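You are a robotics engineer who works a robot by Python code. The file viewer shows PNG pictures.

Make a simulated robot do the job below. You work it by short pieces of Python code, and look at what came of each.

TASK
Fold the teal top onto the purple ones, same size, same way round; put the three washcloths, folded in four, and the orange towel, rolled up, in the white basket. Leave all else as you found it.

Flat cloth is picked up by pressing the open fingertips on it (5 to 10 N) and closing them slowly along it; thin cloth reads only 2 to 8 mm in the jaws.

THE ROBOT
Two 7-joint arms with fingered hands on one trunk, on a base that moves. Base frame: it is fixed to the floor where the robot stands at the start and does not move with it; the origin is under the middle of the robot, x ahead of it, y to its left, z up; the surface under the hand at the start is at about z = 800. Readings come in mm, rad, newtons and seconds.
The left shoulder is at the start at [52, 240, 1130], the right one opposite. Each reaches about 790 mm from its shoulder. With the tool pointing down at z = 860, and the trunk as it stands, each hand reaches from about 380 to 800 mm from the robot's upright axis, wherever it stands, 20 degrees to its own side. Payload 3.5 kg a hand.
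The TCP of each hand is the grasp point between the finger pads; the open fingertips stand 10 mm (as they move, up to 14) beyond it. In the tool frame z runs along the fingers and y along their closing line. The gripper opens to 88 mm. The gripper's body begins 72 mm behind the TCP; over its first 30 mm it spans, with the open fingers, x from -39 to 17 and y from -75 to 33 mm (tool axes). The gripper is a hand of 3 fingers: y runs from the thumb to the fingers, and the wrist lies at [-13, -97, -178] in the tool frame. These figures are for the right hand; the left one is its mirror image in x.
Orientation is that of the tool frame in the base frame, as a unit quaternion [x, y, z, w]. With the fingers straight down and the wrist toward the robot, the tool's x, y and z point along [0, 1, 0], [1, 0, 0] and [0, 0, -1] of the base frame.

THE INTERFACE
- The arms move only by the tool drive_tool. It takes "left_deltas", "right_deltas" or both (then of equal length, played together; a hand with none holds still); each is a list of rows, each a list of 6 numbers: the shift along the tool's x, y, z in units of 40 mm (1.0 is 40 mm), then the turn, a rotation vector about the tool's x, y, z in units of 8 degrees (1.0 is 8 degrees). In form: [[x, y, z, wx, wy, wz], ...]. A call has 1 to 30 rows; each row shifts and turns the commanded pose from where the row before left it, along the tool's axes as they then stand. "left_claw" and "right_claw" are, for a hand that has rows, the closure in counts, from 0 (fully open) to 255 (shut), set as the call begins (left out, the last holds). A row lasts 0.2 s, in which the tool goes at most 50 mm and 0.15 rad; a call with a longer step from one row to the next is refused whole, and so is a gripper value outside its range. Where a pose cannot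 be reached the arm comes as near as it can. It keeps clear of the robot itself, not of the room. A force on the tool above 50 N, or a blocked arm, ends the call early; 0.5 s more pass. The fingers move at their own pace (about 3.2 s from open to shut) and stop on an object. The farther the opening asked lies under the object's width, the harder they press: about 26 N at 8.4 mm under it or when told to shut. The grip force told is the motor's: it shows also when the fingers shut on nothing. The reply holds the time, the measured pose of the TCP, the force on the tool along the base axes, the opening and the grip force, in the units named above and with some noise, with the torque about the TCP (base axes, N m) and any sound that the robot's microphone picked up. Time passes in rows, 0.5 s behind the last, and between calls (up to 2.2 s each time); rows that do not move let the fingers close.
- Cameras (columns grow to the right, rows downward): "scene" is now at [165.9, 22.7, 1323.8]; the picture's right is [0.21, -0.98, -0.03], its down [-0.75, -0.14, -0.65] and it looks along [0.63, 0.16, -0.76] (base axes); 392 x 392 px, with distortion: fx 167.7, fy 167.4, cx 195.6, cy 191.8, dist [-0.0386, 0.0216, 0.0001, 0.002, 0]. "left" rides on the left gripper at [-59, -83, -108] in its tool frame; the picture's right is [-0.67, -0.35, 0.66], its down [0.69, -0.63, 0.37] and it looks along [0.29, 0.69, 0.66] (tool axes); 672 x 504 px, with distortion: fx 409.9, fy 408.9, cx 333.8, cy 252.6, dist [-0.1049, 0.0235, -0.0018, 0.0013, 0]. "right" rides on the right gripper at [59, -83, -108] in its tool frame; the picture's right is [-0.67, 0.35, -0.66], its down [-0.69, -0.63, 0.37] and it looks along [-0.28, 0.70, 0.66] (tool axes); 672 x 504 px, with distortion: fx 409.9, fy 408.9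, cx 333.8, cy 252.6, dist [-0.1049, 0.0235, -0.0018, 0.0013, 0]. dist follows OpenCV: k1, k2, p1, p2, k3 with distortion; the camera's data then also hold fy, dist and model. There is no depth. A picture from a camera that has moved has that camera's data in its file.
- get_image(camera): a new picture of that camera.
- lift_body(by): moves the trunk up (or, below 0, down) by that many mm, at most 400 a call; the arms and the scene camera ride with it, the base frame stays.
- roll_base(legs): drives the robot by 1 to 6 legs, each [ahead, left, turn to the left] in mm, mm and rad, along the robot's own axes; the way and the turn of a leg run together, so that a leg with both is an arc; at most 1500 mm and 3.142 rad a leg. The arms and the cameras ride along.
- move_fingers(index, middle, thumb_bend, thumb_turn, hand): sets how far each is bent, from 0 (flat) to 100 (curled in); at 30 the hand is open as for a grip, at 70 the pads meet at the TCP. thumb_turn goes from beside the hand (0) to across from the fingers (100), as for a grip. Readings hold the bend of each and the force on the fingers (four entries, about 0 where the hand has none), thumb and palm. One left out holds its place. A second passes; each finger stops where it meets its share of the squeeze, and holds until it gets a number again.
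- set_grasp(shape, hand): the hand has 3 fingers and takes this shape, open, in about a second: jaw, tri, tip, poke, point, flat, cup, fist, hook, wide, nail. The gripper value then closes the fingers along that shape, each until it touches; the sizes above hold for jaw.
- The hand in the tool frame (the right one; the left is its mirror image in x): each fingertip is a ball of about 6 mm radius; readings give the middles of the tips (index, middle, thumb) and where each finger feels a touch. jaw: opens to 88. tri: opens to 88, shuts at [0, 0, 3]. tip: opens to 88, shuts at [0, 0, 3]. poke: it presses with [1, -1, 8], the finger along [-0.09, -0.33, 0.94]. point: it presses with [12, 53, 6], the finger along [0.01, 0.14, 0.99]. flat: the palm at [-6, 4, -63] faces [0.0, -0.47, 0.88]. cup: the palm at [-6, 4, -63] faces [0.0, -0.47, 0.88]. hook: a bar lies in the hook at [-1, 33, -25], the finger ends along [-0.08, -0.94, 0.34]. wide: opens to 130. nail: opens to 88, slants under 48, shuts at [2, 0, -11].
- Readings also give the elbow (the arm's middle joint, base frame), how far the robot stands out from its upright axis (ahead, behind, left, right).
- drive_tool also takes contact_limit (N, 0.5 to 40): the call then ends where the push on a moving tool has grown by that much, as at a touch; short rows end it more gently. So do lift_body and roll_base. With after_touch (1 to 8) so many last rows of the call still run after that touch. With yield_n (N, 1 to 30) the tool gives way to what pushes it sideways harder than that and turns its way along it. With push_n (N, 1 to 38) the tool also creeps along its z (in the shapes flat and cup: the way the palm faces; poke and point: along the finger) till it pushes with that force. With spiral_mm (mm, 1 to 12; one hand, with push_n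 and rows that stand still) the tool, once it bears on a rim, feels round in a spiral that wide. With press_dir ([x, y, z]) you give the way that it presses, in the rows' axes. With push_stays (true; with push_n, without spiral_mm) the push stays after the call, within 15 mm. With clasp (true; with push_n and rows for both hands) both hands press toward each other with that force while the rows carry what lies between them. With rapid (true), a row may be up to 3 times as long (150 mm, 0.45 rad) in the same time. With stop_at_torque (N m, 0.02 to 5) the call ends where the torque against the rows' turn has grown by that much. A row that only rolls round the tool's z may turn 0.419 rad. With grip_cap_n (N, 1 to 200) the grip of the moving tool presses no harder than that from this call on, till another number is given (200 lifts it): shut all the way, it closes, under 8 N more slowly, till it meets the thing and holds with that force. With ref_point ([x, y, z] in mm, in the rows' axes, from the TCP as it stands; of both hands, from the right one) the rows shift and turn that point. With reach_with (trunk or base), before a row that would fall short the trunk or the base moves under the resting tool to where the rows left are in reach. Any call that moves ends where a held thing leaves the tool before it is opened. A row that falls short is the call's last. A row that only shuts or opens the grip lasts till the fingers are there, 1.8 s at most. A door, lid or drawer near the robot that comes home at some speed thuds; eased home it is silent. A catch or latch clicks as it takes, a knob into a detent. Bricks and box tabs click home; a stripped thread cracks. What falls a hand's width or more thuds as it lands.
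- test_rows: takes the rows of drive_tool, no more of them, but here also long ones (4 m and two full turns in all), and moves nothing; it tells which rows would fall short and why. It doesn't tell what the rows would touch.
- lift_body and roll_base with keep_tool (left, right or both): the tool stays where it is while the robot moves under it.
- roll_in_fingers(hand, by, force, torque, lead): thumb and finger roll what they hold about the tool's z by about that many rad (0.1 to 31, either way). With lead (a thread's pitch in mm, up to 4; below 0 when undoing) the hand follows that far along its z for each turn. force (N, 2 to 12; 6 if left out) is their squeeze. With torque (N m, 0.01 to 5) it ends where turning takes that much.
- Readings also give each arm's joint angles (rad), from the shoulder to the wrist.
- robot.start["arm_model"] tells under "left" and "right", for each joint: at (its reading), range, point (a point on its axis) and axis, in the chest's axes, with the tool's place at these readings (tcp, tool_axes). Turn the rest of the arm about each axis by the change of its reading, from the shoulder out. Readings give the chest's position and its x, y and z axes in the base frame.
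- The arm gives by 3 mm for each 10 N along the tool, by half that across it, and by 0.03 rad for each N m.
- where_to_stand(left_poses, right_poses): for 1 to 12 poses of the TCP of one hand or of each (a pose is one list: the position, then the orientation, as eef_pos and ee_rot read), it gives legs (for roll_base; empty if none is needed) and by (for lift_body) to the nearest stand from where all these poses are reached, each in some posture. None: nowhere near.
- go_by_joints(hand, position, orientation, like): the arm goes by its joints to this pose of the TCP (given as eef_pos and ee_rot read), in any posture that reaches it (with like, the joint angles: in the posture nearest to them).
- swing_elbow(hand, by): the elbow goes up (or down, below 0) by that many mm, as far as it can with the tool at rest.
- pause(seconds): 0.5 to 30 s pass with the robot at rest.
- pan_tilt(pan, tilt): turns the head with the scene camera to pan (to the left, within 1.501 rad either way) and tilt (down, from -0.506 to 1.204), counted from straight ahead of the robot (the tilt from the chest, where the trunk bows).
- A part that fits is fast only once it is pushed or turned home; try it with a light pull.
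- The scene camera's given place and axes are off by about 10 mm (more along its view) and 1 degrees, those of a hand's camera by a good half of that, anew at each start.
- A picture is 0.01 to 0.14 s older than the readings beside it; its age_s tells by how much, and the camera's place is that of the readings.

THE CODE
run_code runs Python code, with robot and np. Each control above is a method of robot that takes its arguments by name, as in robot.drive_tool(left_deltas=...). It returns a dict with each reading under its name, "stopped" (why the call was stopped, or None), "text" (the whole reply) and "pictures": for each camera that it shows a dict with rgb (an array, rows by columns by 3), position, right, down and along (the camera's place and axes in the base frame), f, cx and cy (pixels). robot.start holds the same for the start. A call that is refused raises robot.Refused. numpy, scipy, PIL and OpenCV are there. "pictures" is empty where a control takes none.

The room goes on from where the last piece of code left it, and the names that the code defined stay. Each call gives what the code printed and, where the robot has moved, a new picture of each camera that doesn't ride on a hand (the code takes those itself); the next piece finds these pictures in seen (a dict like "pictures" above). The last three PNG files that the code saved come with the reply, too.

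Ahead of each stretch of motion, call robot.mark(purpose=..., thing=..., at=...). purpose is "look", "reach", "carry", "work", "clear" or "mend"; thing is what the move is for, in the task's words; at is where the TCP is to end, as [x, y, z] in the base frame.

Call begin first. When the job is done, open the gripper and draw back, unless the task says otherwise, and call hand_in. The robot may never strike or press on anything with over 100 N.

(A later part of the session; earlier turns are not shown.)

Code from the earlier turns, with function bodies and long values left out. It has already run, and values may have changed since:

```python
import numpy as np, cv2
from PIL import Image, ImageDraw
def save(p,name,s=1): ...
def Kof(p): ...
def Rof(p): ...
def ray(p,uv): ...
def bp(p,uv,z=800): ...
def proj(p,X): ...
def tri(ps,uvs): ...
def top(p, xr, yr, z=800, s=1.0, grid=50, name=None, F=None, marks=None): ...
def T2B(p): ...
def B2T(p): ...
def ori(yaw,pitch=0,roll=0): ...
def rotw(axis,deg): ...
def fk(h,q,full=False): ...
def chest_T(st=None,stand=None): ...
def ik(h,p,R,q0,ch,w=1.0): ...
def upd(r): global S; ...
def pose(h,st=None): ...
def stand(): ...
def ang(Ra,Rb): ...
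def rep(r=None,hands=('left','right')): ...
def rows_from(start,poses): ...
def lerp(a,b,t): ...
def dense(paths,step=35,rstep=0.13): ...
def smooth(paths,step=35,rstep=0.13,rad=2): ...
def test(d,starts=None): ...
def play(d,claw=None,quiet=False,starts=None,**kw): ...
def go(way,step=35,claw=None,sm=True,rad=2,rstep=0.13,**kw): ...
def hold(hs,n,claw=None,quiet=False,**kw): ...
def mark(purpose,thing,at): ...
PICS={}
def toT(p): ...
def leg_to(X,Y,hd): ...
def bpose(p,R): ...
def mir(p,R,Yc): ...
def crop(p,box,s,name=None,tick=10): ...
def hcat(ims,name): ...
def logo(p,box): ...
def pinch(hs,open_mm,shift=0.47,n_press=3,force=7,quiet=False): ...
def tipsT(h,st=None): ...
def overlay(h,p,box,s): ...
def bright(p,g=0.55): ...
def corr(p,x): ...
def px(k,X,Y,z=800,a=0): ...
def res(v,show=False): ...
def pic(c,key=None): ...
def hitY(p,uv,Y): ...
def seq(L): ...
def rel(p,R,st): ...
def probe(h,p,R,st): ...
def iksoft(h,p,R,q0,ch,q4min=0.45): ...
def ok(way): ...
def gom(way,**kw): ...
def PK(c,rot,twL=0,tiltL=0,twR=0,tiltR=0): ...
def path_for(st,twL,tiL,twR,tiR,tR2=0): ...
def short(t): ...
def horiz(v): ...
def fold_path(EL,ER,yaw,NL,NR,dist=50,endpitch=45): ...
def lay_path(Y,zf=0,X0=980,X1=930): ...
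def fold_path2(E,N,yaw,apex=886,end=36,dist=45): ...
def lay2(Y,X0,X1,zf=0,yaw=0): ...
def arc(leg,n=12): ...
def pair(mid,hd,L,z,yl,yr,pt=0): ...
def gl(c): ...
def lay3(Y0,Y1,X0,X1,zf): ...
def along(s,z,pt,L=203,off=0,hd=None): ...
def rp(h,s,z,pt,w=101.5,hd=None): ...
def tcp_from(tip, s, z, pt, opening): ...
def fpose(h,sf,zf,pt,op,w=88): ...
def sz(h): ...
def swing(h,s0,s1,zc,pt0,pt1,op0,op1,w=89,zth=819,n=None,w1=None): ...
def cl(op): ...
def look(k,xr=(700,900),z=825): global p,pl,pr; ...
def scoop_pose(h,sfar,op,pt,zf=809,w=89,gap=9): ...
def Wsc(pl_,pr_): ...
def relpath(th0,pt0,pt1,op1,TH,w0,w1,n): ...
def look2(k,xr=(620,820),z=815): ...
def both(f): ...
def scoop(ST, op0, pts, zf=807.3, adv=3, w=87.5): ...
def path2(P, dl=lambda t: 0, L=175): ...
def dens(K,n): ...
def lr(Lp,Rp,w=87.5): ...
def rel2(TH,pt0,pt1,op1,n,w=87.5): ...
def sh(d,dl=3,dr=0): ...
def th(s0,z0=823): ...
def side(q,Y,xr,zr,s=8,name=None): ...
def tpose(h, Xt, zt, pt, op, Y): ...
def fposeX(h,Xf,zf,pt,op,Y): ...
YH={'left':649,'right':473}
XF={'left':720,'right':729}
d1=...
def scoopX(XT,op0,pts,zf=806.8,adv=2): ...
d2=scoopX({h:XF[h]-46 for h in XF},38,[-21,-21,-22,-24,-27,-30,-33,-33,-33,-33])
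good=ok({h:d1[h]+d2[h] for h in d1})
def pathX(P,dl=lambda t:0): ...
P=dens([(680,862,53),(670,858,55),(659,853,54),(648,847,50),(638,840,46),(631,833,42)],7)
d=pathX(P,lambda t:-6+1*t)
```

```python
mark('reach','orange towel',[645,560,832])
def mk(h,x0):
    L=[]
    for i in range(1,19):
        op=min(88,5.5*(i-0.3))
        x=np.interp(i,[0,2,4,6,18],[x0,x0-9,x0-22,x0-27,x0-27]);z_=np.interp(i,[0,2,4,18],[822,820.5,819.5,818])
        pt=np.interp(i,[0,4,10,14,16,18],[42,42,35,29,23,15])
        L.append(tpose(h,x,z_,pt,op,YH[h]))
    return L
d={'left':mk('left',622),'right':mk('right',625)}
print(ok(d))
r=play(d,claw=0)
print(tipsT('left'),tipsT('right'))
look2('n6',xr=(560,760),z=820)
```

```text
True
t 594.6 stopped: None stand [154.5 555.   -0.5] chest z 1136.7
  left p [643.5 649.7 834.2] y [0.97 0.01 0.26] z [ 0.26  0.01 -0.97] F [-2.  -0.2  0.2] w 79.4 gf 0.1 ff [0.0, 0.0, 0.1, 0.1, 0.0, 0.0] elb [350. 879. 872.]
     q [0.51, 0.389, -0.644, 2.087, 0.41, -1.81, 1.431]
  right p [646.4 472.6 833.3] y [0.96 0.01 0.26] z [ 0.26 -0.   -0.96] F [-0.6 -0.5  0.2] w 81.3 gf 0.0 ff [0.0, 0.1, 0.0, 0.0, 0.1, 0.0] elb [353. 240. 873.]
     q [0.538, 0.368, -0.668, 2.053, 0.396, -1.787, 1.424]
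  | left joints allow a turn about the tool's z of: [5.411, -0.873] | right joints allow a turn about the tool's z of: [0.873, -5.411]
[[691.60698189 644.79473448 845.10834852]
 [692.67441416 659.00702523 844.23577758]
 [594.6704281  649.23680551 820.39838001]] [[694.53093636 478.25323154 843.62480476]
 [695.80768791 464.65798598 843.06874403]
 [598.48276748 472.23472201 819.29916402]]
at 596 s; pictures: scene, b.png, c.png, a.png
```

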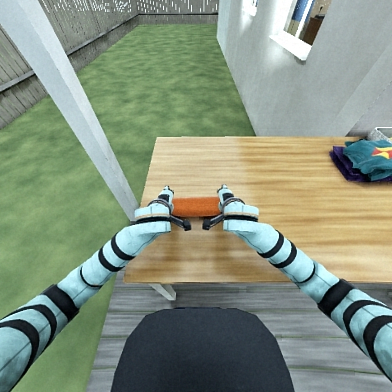

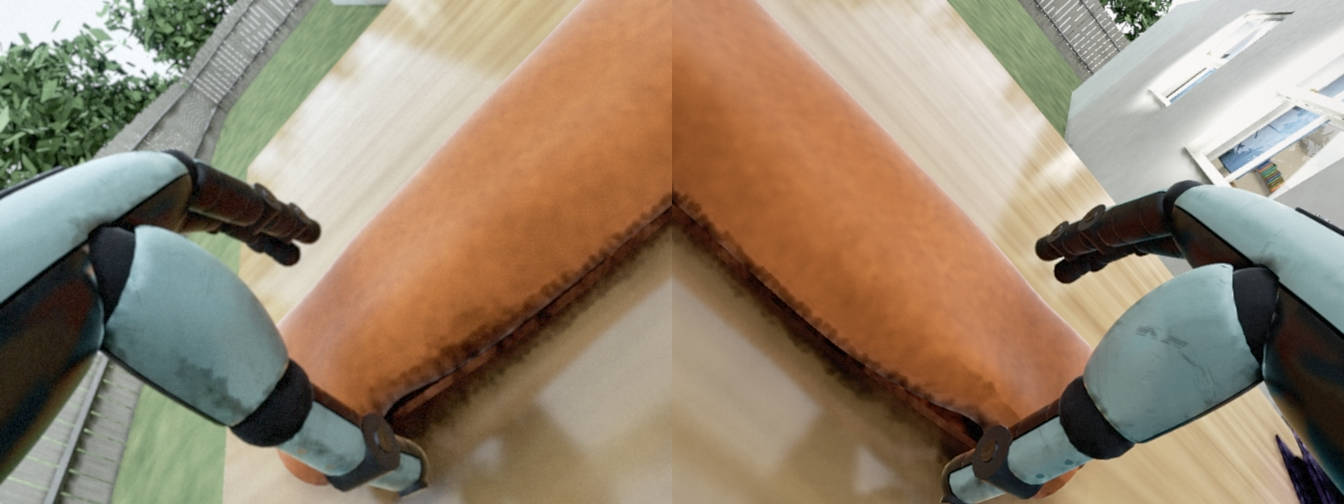

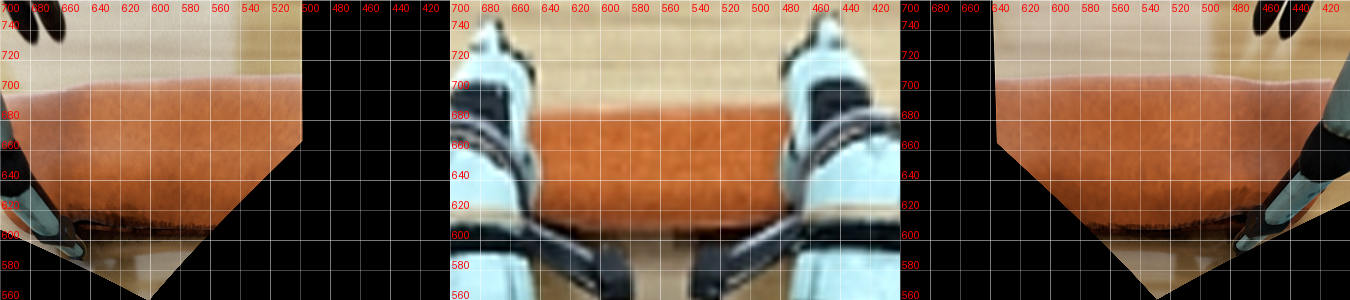

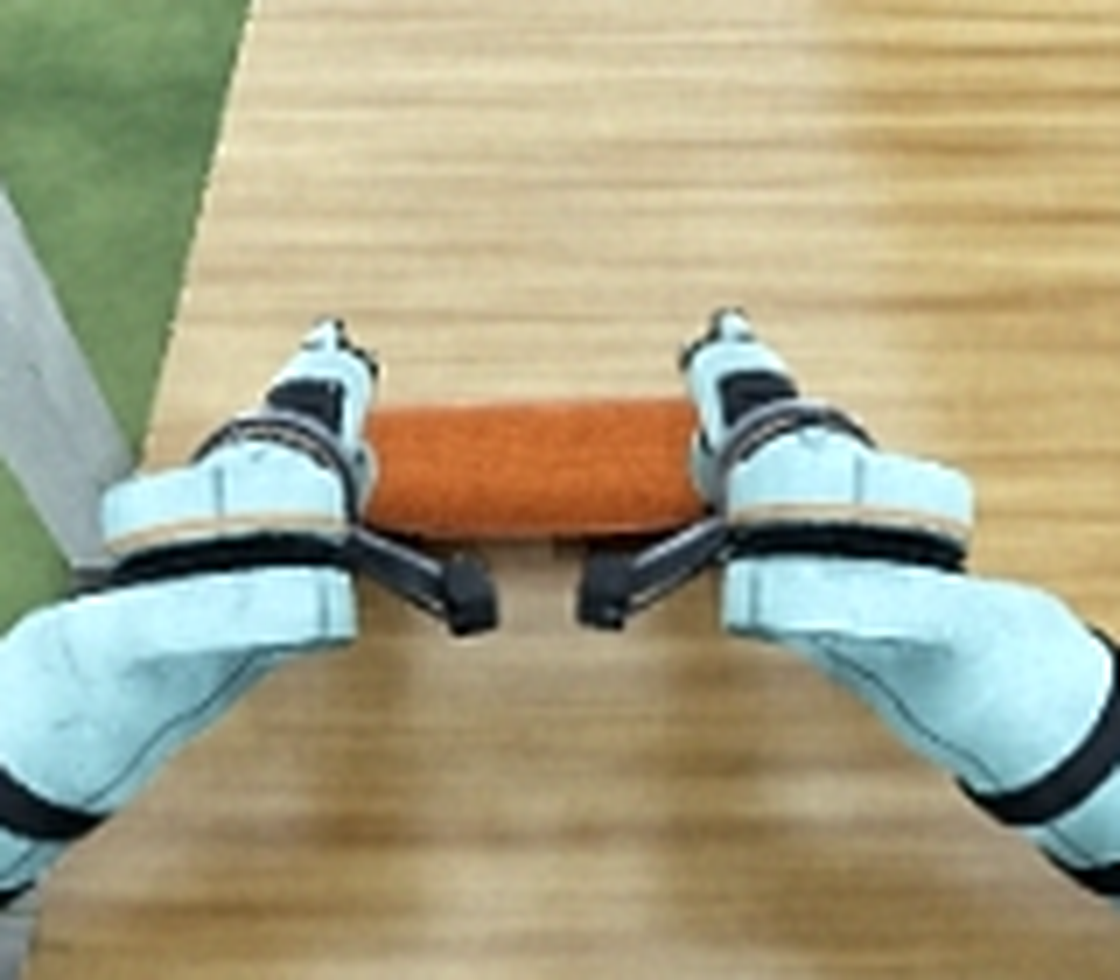

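```python
XC={'left':644,'right':647}
mark('reach','orange towel',[645,560,814])
d=both(lambda h:[(np.array([XC[h]+dx,YH[h],z_]),ori(0.5,pt)) for dx,z_,pt in [(1,828,9),(1,821,4),(0,816,1),(0,814,0)]])
print(ok(d))
r=play(d)
print(tipsT('left'),tipsT('right'))
look2('n7',xr=(560,760),z=820)
```

```text
True
t 597.2 stopped: None stand [154.5 554.9  -0.5] chest z 1136.7
  left p [643.7 649.  814.1] y [1.   0.01 0.  ] z [ 0. -0. -1.] F [-0.9  0.2  1.5] w 79.4 gf 0.0 ff [0.1, 0.0, 0.0, 0.0, 0.0, 0.0] elb [363. 847. 871.]
     q [0.555, 0.283, -0.51, 1.957, 0.695, -2.004, 1.382]
  right p [646.9 472.5 813.3] y [ 1.    0.01 -0.01] z [-0.01  0.   -1.  ] F [-0.3  1.2  1. ] w 81.3 gf 0.1 ff [0.1, 0.0, 0.0, 0.0, 0.0, 0.0] elb [367. 272. 874.]
     q [0.585, 0.258, -0.527, 1.916, 0.693, -1.99, 1.365]
  | left joints allow a turn about the tool's z of: [5.236, -0.873] | right joints allow a turn about the tool's z of: [0.873, -5.236]
[[693.0753088  644.20166217 812.37004933]
 [693.85878999 658.40678307 811.14910813]
 [593.03518896 648.47176724 813.23643546]] [[696.01315673 478.25951907 810.32655952]
 [697.12105654 464.66879802 809.41285311]
 [596.9731508  472.03488674 812.68053027]]
at 598 s; pictures: scene, b.png, c.png, a.png
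```

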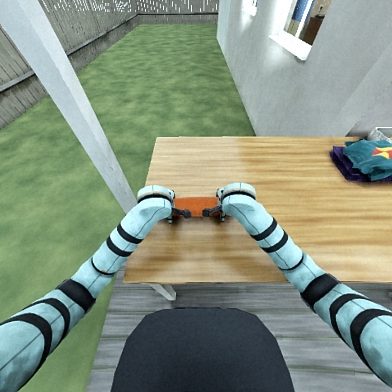

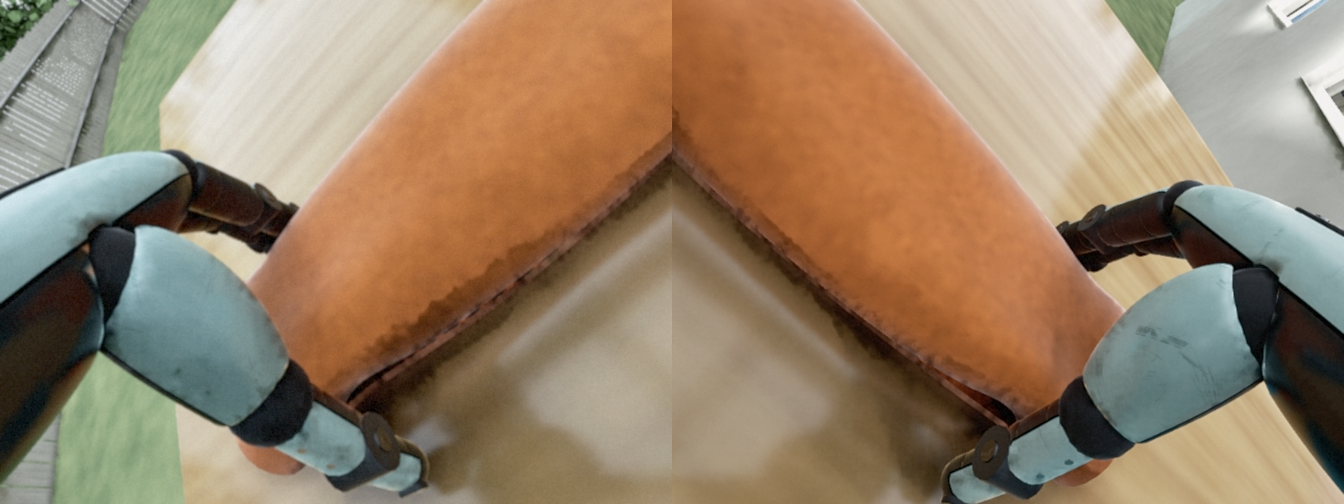

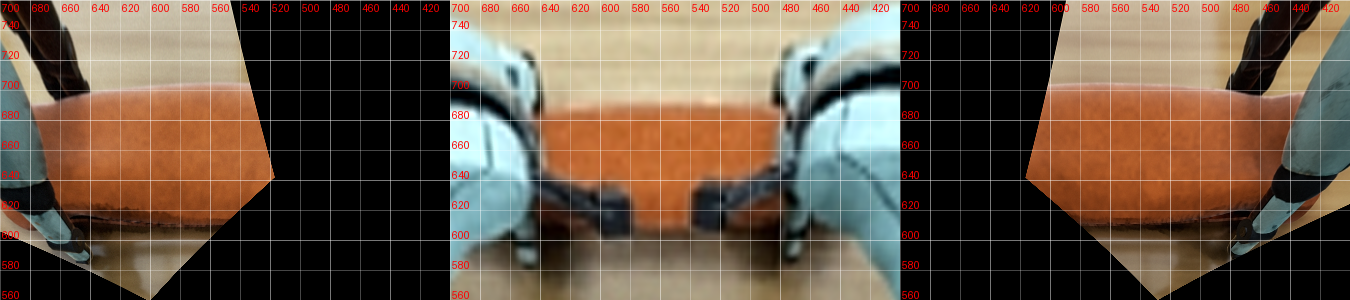

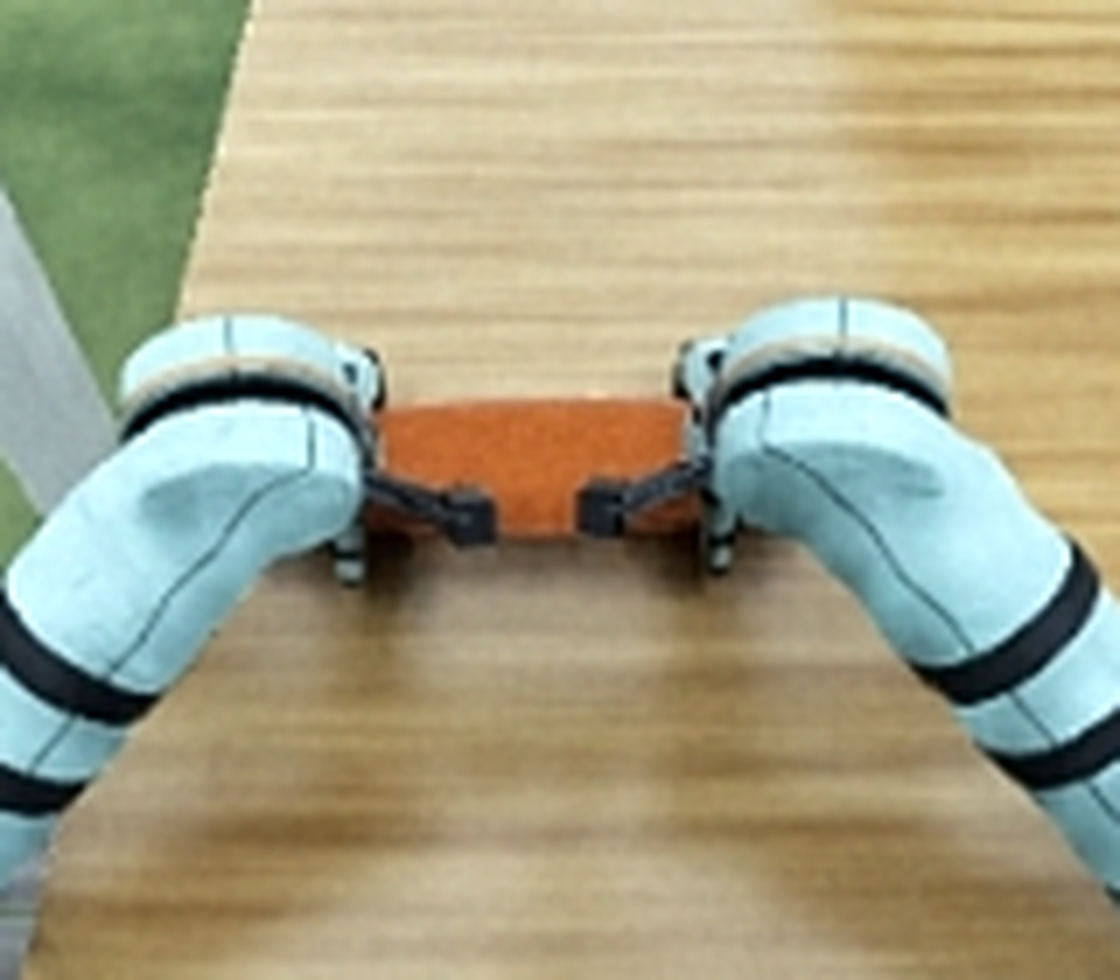

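```python
mark('reach','orange towel',[645,560,813])
zs=[814]*6+[813.5]*4+[813]*3+[812.5]*5
d=both(lambda h:[(np.array([XC[h],YH[h],z_]),ori(0.5,0)) for z_ in zs])
r=play(d,claw=255,grip_cap_n=10)
print(tipsT('left'),tipsT('right'))
look2('n8',xr=(560,760),z=820)
```

```text
t 602.5 stopped: None stand [154.5 554.9  -0.5] chest z 1136.7
  left p [643.9 648.3 813. ] y [1.   0.01 0.  ] z [ 0. -0. -1.] F [-0.9 -1.8  3.6] w 13.0 gf 10.4 ff [0.0, 0.0, 0.1, 0.0, 0.0, 0.1] elb [363. 847. 871.]
     q [0.555, 0.283, -0.511, 1.951, 0.689, -1.995, 1.381]
  right p [646.7 473.6 813.7] y [1.   0.01 0.  ] z [ 0. -0. -1.] F [1.  1.7 3.4] w 9.7 gf 9.9 ff [0.0, 0.0, 0.1, 0.0, 0.0, 0.1] elb [367. 271. 873.]
     q [0.585, 0.26, -0.532, 1.916, 0.682, -1.979, 1.365]
  | left joints allow a turn about the tool's z of: [5.236, -0.873] | right joints allow a turn about the tool's z of: [0.873, -5.236]
[[653.04933693 643.51690536 809.61906135]
 [652.1168341  659.6081358  808.59302945]
 [624.51128425 647.97982921 809.57593508]] [[654.4484804  479.07300898 810.42033435]
 [652.26745783 465.05412867 809.51803988]
 [630.09450339 472.87087049 812.05351589]]
at 602 s; pictures: scene, b.png, c.png, a.png
```

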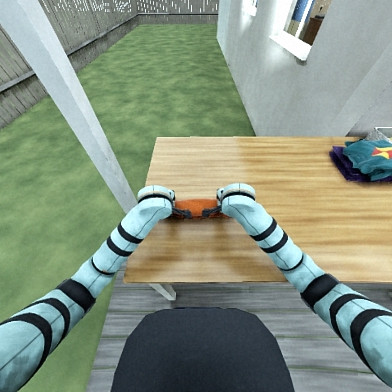

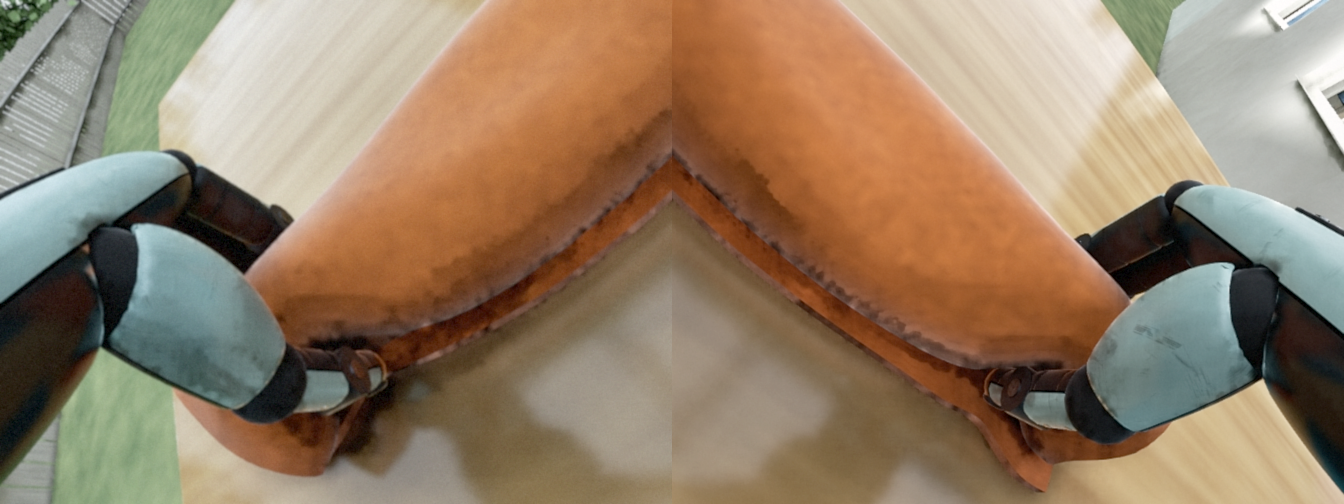

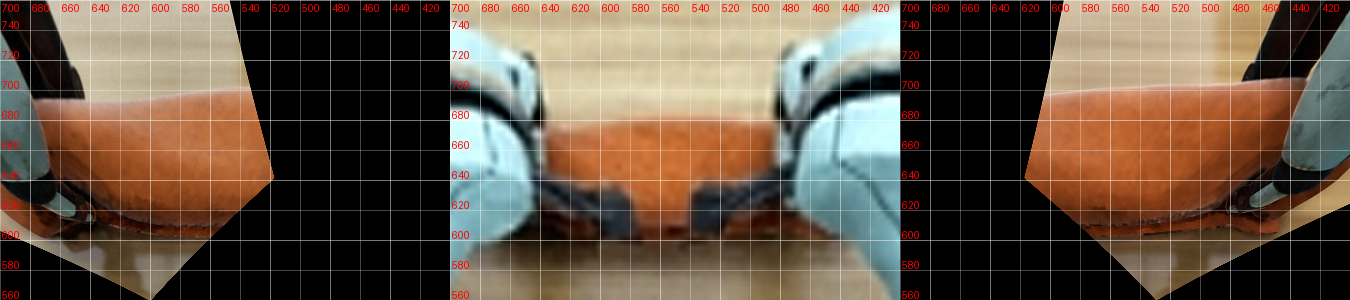

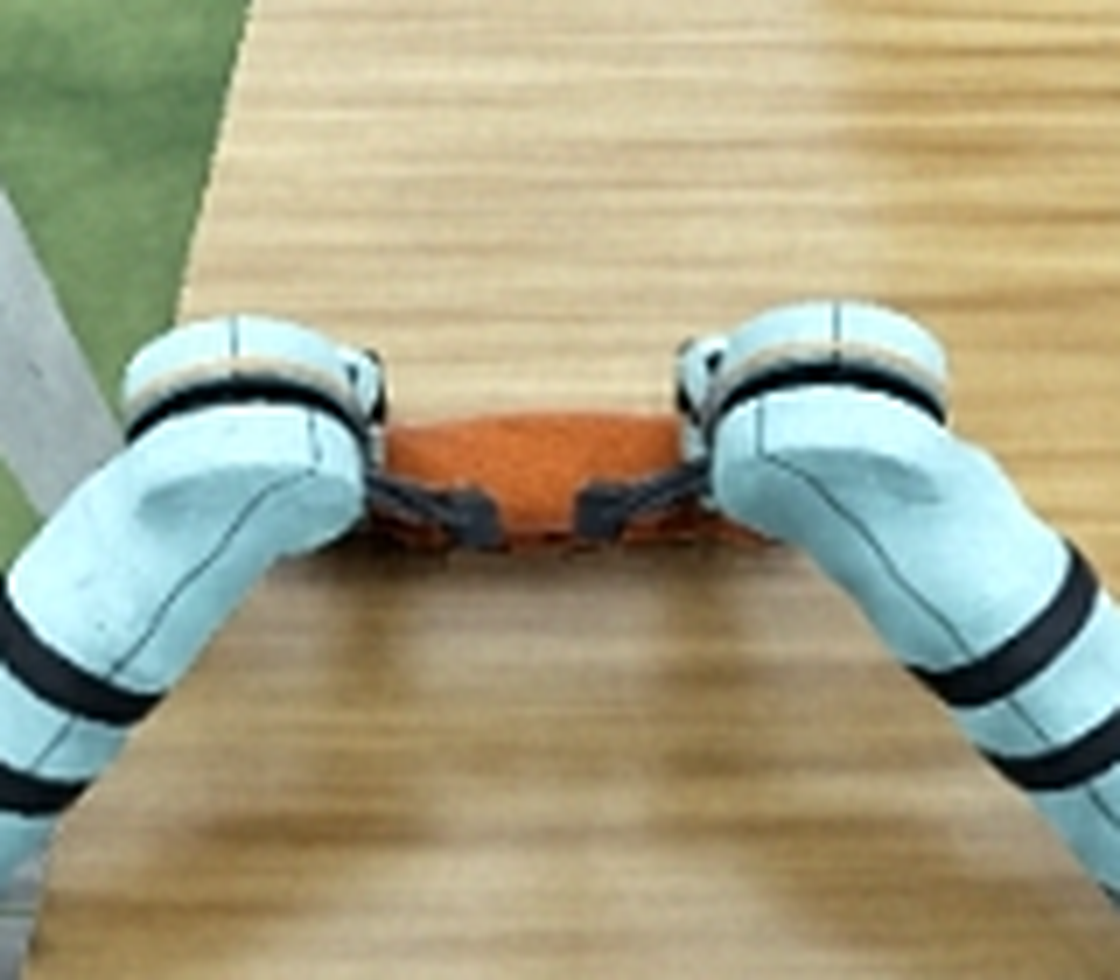

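```python
mark('carry','orange towel',[690,560,935])
d=both(lambda h:[(np.array([XC[h]+dx,YH[h],z_]),ori(0.5,0)) for dx,z_ in [(0,819),(1,829),(4,843),(10,861),(19,882),(30,903),(40,921),(46,933)]])
print(ok(d))
r=play(d)
print(tipsT('left'),tipsT('right'))
look2('n9',xr=(560,760),z=930)
```

```text
True
t 604.7 stopped: None stand [154.5 554.9  -0.5] chest z 1135.8
  left p [690.5 649.1 932.1] y [1.   0.01 0.  ] z [ 0. -0. -1.] F [ 0.5 -1.3 -1.3] w 10.5 gf 9.3 ff [0.0, 0.1, 0.0, 0.0, 0.1, 0.0] elb [440. 815. 921.]
     q [0.852, 0.225, -0.323, 1.906, 1.052, -2.417, 1.522]
  right p [693.8 473.2 932.5] y [1.   0.01 0.  ] z [ 0. -0. -1.] F [ 0.2  1.8 -0.9] w 6.2 gf 9.7 ff [0.0, 0.0, 0.1, 0.1, 0.0, 0.1] elb [445. 293. 931.]
     q [0.892, 0.243, -0.375, 1.868, 1.063, -2.367, 1.529]
  | left joints allow a turn about the tool's z of: [2.618, -0.873] | right joints allow a turn about the tool's z of: [0.873, -2.618]
[[696.8536548  644.82700046 929.23362353]
 [696.14401735 658.0215331  929.20673254]
 [674.11649602 648.64028043 930.33385392]] [[699.63962064 477.97027179 929.51519991]
 [697.56642072 463.55179756 927.01331206]
 [677.18059679 472.48381956 930.85351589]]
at 605 s; pictures: scene, b.png, c.png, a.png
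```

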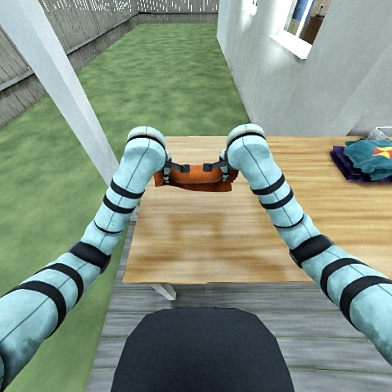

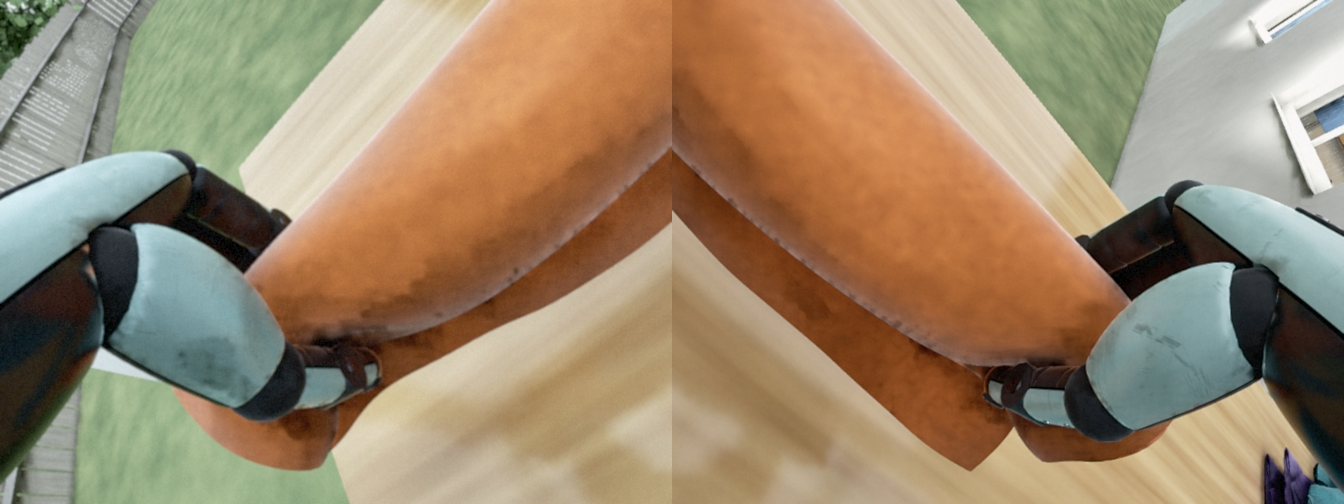

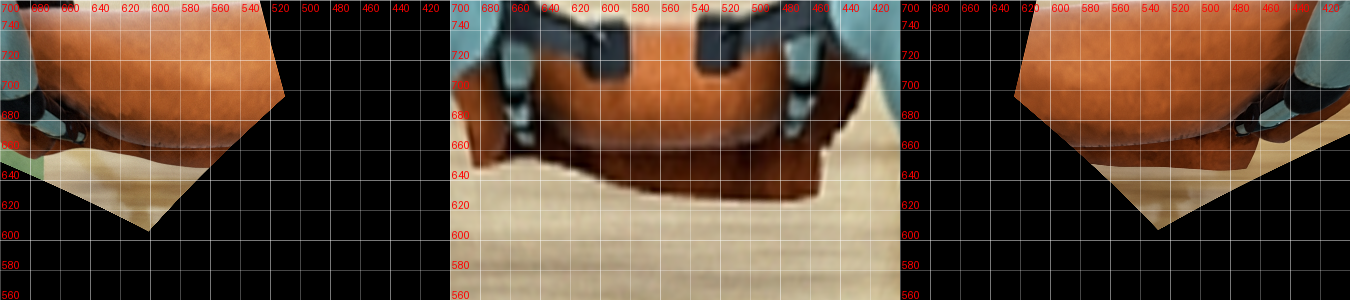

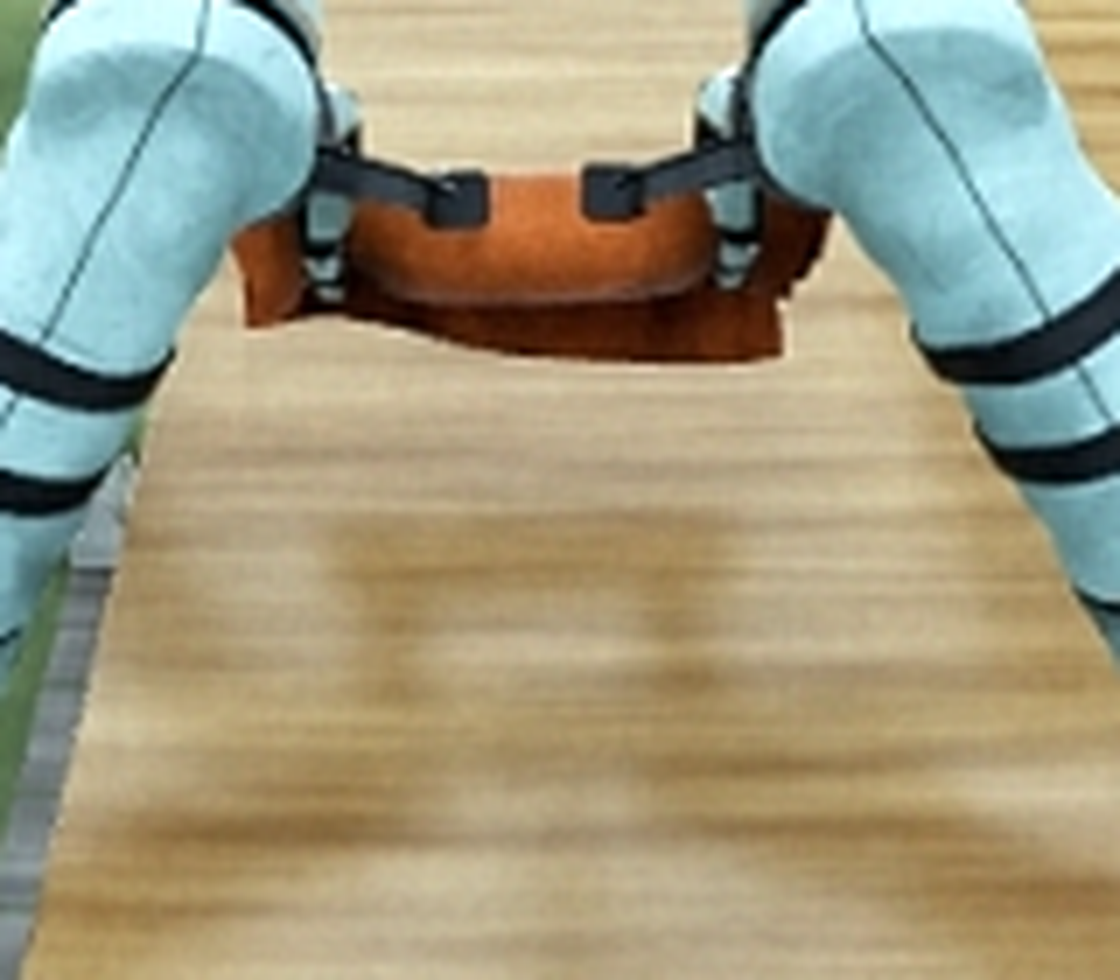

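```python
leg=leg_to(170,-494,0);print(leg)
mark('carry','orange towel',[708,-490,932])
r=upd(robot.roll_base(legs=[leg]));rep(r)
p=pic('scene','o0');pl=pic('left','o0l');pr=pic('right','o0r')
hcat([Image.fromarray(np.asarray(bright(pl,.8)['rgb']).astype(np.uint8)),Image.fromarray(np.asarray(bright(pr,.8)['rgb']).astype(np.uint8))],'b.png')
Image.fromarray(np.asarray(p['rgb']).astype(np.uint8)[100:240,120:280]).resize((1120,980),Image.LANCZOS).save('a.png')
```

```text
[20.097732315698654, -1048.7897241958287, 0.008699999999999986]
t 610.3 stopped: None stand [ 165.7 -492.9    0.1] chest z 1135.9
  left p [ 704.7 -395.2  932. ] y [1.   0.01 0.  ] z [ 0. -0. -1.] F [-0.4 -2.2 -0.5] w 10.5 gf 10.2 ff [0.0, 0.0, 0.0, 0.0, 0.0, 0.0] elb [ 453. -231.  921.]
     q [0.85, 0.223, -0.323, 1.908, 1.052, -2.417, 1.522]
  right p [ 708.9 -570.8  932.4] y [1.   0.01 0.  ] z [ 0. -0. -1.] F [0.4 0.5 0.2] w 6.2 gf 10.3 ff [0.0, 0.0, 0.1, 0.1, 0.0, 0.0] elb [ 461. -752.  931.]
     q [0.89, 0.243, -0.375, 1.868, 1.061, -2.365, 1.527]
at 610 s; pictures: scene, b.png, a.png
```

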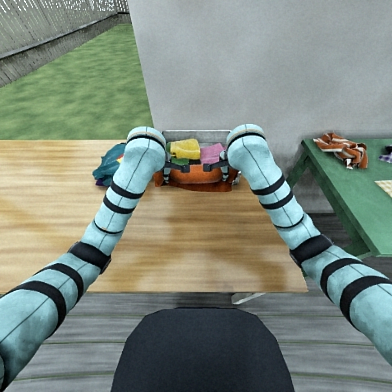

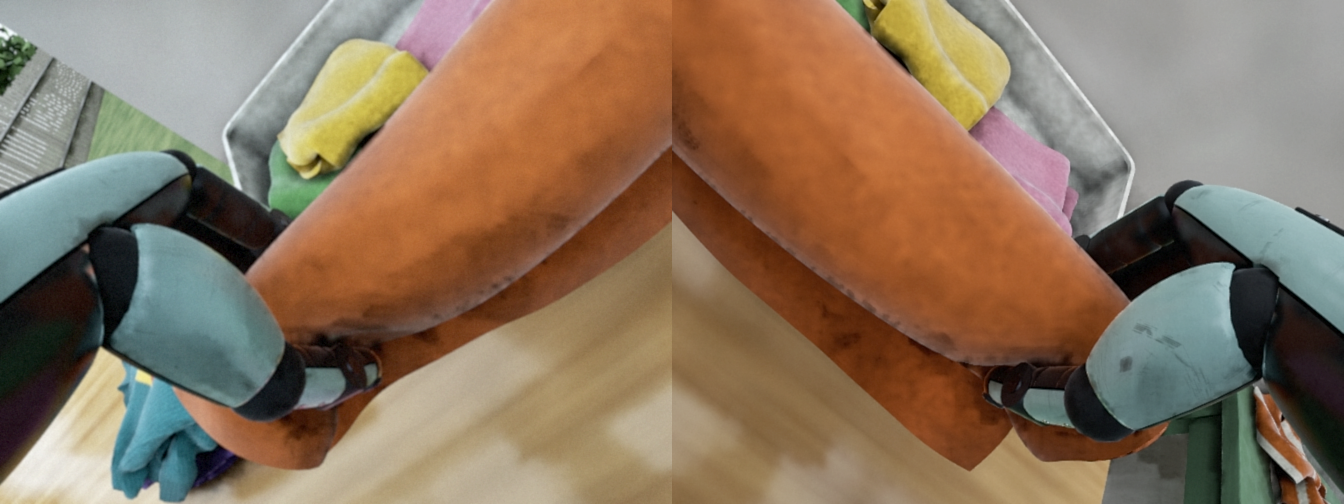

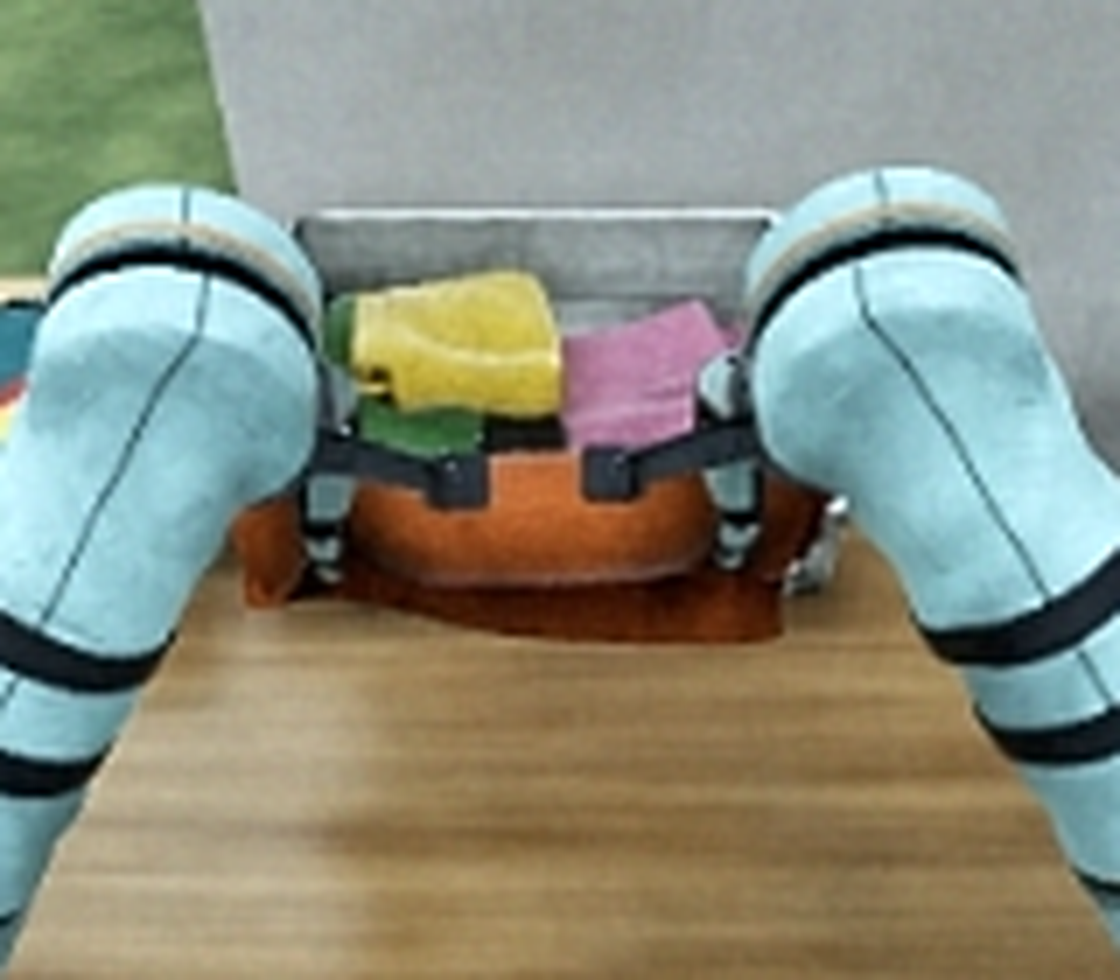

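```python
hcat([top(q,(720,1120),(-700,-280),z=871,s=1.3,grid=20) for q in (pl,p,pr)],'c.png')
hcat([top(q,(720,1120),(-700,-280),z=828,s=1.3,grid=20) for q in (pl,p,pr)],'b.png')
print([k for k in PICS.keys()][-90:])
```

```text
['o40r', 'o40l', 'o41', 'o41r', 'o41l', 'k0', 'k0r', 'k0l', 'k1', 'k1r', 'k1l', 'k2', 'k2r', 'k2l', 'k3', 'k3r', 'k3l', 'k4', 'k4r', 'k4l', 'k5', 'k5r', 'k5l', 'k6', 'k6r', 'k6l', 'k7', 'k7r', 'k7l', 'k8', 'k8r', 'k8l', 'k9', 'k9r', 'k9l', 'm0', 'm0r', 'm0l', 'm1', 'm1r', 'm1l', 'm2', 'm2r', 'm2l', 'm3', 'm3r', 'm3l', 'm4', 'm4r', 'm4l', 'm5', 'm5r', 'm5l', 'm6', 'm6r', 'm6l', 'm7', 'm7r', 'm7l', 'end1', 'n0', 'n0r', 'n0l', 'n1', 'n1r', 'n1l', 'n2', 'n2r', 'n2l', 'n3', 'n3r', 'n3l', 'n4', 'n4r', 'n4l', 'n5', 'n5r', 'n5l', 'n6', 'n6r', 'n6l', 'n7', 'n7r', 'n7l', 'n8', 'n8r', 'n8l', 'n9', 'n9r', 'n9l']
at 610 s; pictures: c.png, b.png
```

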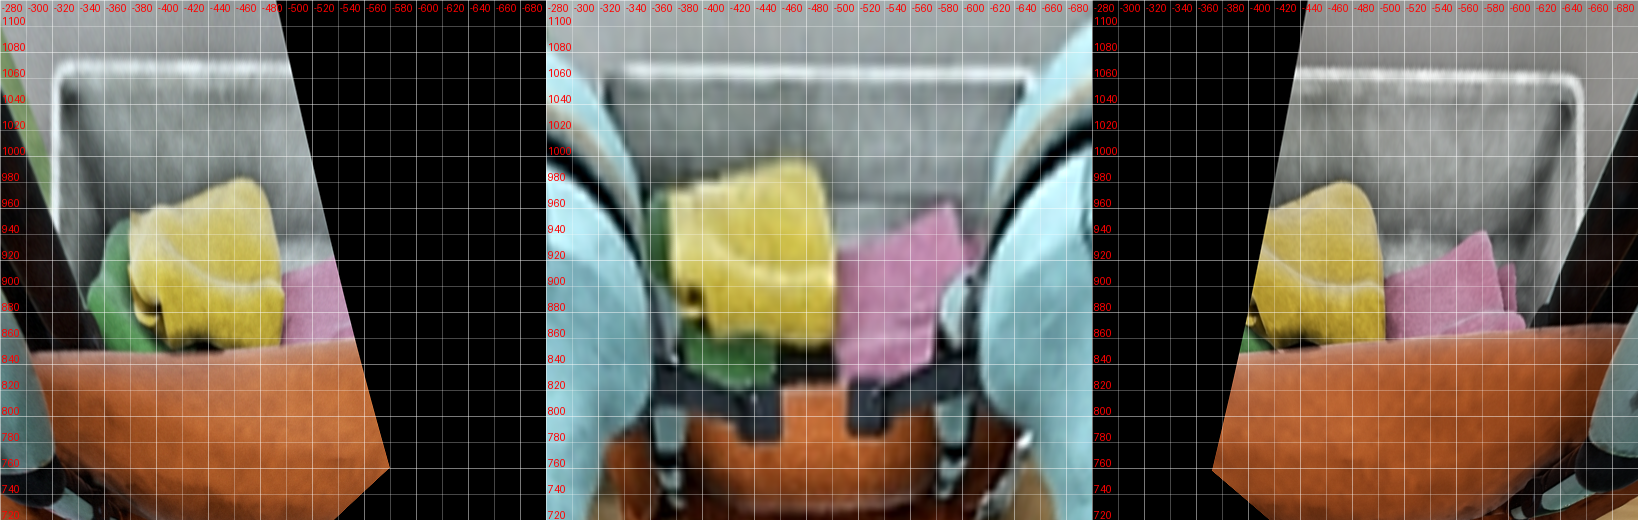

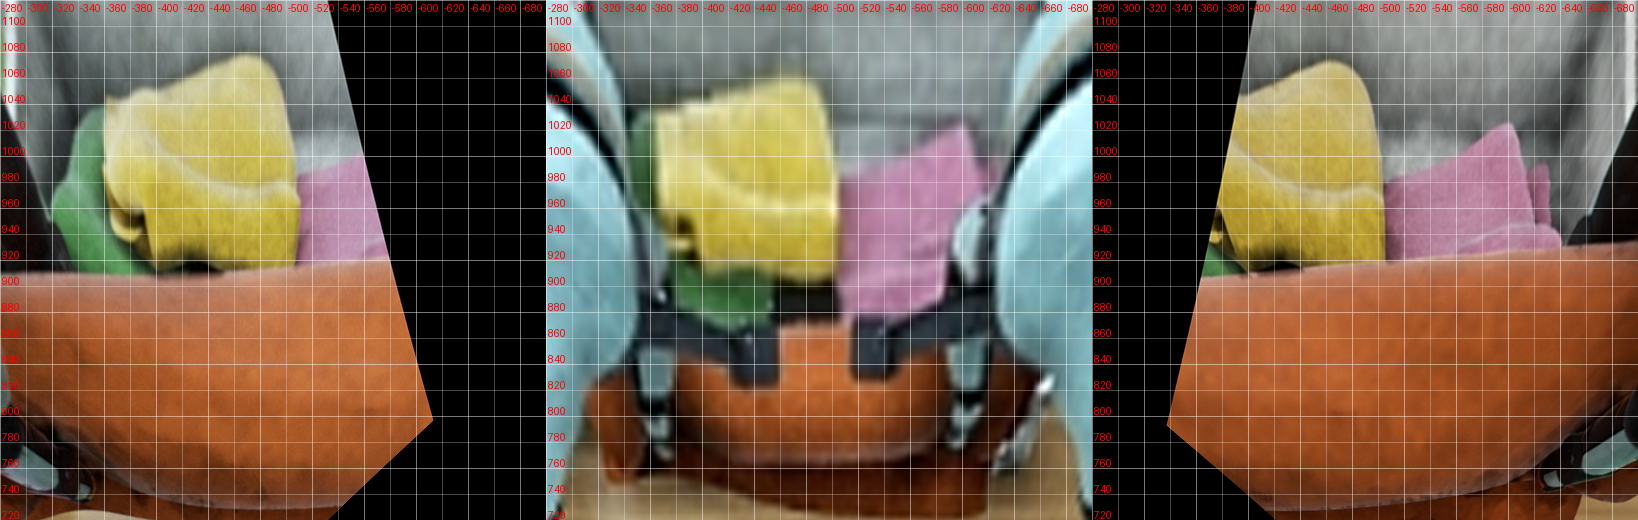

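```python
c=[]
for k,q in PICS.items():
    try:
        pos=np.asarray(q['position']);
        uv=np.asarray(proj(q,np.array([[830,-490,820.]])))[0]
        H,W=np.asarray(q['rgb']).shape[:2]
        c.append((k,np.round(uv),W)) if (20<uv[0]<W-20 and 20<uv[1]<H-20) else None
    except Exception as e: pass
print([(k,W) for k,uv,W in c][-70:])
```

```text
[('0scene', 392), ('0right', 672), ('1scene', 392), ('2scene', 392), ('9scene', 392), ('colS', 392), ('c0right', 672), ('c1scene', 392), ('c2scene', 392), ('st', 392), ('tl', 672), ('tr', 672), ('ts', 392), ('tl2', 672), ('tr2', 672), ('ts2', 392), ('bk', 392), ('s_now', 392), ('y0', 392), ('y1', 392), ('y2r', 672), ('y3r', 672), ('y3', 392), ('y4r', 672), ('y4', 392), ('y5r', 672), ('y6', 392), ('y7', 392), ('y8', 392), ('y9', 392), ('y10', 392), ('y11', 392), ('y12', 392), ('y13', 392), ('y14', 392), ('y15', 392), ('y16', 392), ('y17', 392), ('y18', 392), ('y18r', 672), ('y19', 392), ('y20', 392), ('y21', 392), ('o0', 392), ('o0r', 672), ('o0l', 672)]
at 610 s; pictures: none, as the robot has not moved
```

```python
hcat([top(PICS[k],(740,1100),(-680,-300),z=820,s=1.8,grid=20) for k in ('y20','y21','y18r')],'c.png')
```

```text
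at 610 s; pictures: none, as the robot has not moved
```

View /tmp/c.png

```text
The path /tmp/c.png does not exist. Please provide a valid path.
```

```python
import os
ims=[top(PICS[k],(740,1100),(-680,-300),z=820,s=1.6,grid=20) for k in ('y19','y20','y21')]
hcat(ims,'d.png');print(os.getcwd(),os.path.exists('d.png'),[i.size for i in ims])
```

```text
/workdir/runs/start0 True [(608, 576), (608, 576), (608, 576)]
at 610 s; pictures: d.png
```

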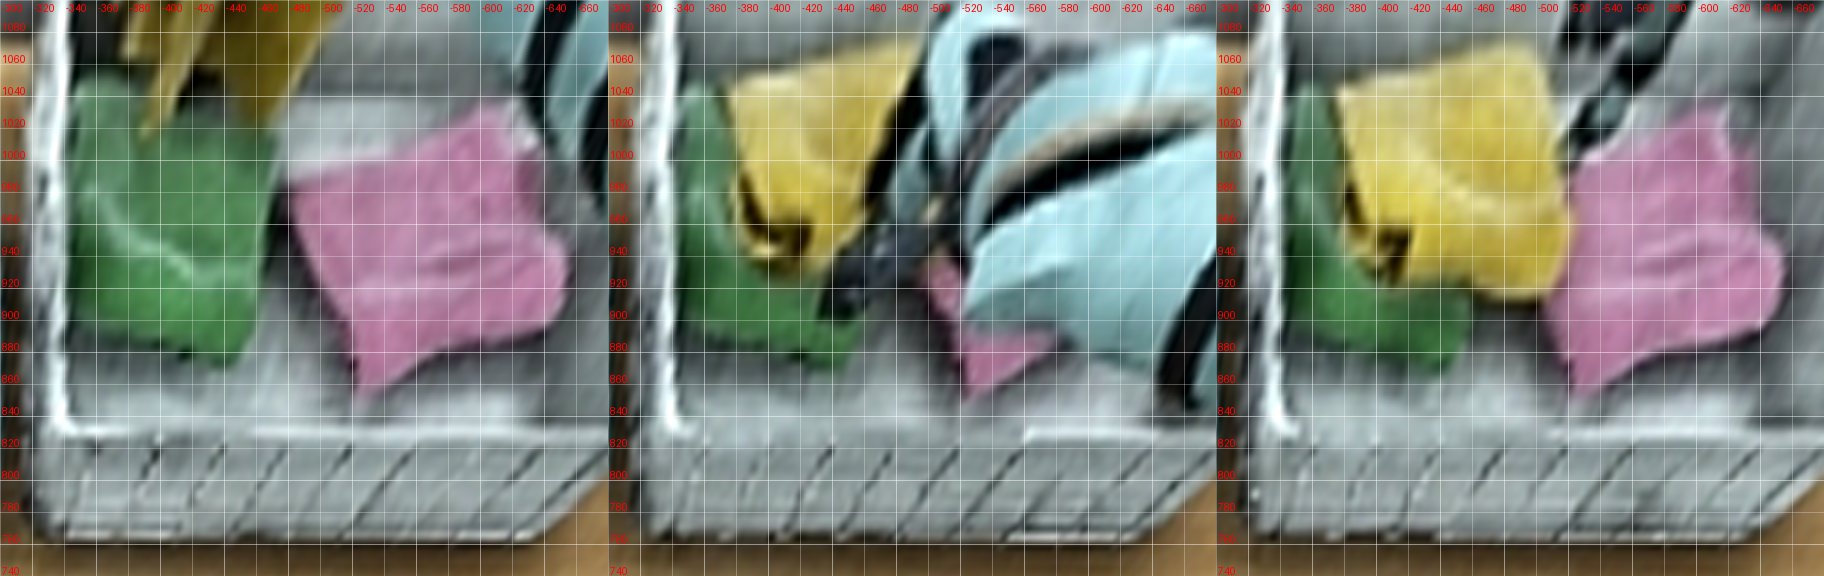

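```python
YB={'left':-399.0,'right':-574.6}
def bpose(h,x,z_,pt): return (np.array([x+(-1 if h=='left' else 1),YB[h],z_]),ori(0.7,pt))
way=both(lambda h:[bpose(h,770,932,-4),bpose(h,822,922,-9),bpose(h,835,890,-12),bpose(h,836,858,-12)])
print(ok({h:way[h]+[bpose(h,835,827,-12),bpose(h,846,852,-10),bpose(h,846,920,-4)] for h in way}))
mark('carry','orange towel',[835,-487,828])
r=gom(way,step=22)
def look3(k,z=830):
    global p,pl,pr
    p=pic('scene',k);pl=pic('left',k+'l');pr=pic('right',k+'r')
    hcat([Image.fromarray(np.asarray(bright(pl,.8)['rgb']).astype(np.uint8)),Image.fromarray(np.asarray(bright(pr,.8)['rgb']).astype(np.uint8))],'b.png')
    hcat([top(q,(740,960),(-680,-300),z=z,s=1.4,grid=20) for q in (pl,p,pr)],'c.png')
    Image.fromarray(np.asarray(p['rgb']).astype(np.uint8)[90:230,120:280]).resize((1120,980),Image.LANCZOS).save('a.png')
look3('p1',z=871)
print(tipsT('left'),tipsT('right'))
```

```text
True
t 613.4 stopped: None stand [ 165.7 -492.9    0.2] chest z 1135.9
  left p [ 834.7 -400.   858.1] y [ 0.98  0.01 -0.2 ] z [-0.2   0.   -0.98] F [ 0.1 -0.4  0.5] w 7.3 gf 9.7 ff [0.0, 0.0, 0.0, 0.0, 0.0, 0.0] elb [ 518. -264. 1009.]
     q [1.208, 0.223, -0.384, 0.937, 0.901, -1.723, 1.044]
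  right p [ 837.2 -574.7  857.6] y [ 0.98  0.02 -0.21] z [-0.21 -0.01 -0.98] F [-1.1  3.   0.6] w 5.7 gf 10.0 ff [0.0, 0.0, 0.0, 0.0, 0.0, 0.0] elb [ 520. -714. 1018.]
     q [1.241, 0.218, -0.417, 0.88, 0.925, -1.677, 1.005]
  | left joints allow a turn about the tool's z of: [0.873, -0.698] | right joints allow a turn about the tool's z of: [0.698, -0.873]
[[ 840.03608065 -404.92774114  853.18924882]
 [ 838.22963841 -391.35310008  853.78581119]
 [ 817.9267739  -401.04695034  858.63792001]] [[ 841.88287296 -570.3451952   853.81775391]
 [ 839.90930999 -582.88203629  853.19112434]
 [ 818.91676068 -574.5269639   857.53803578]]
at 613 s; pictures: scene, b.png, c.png, a.png
```

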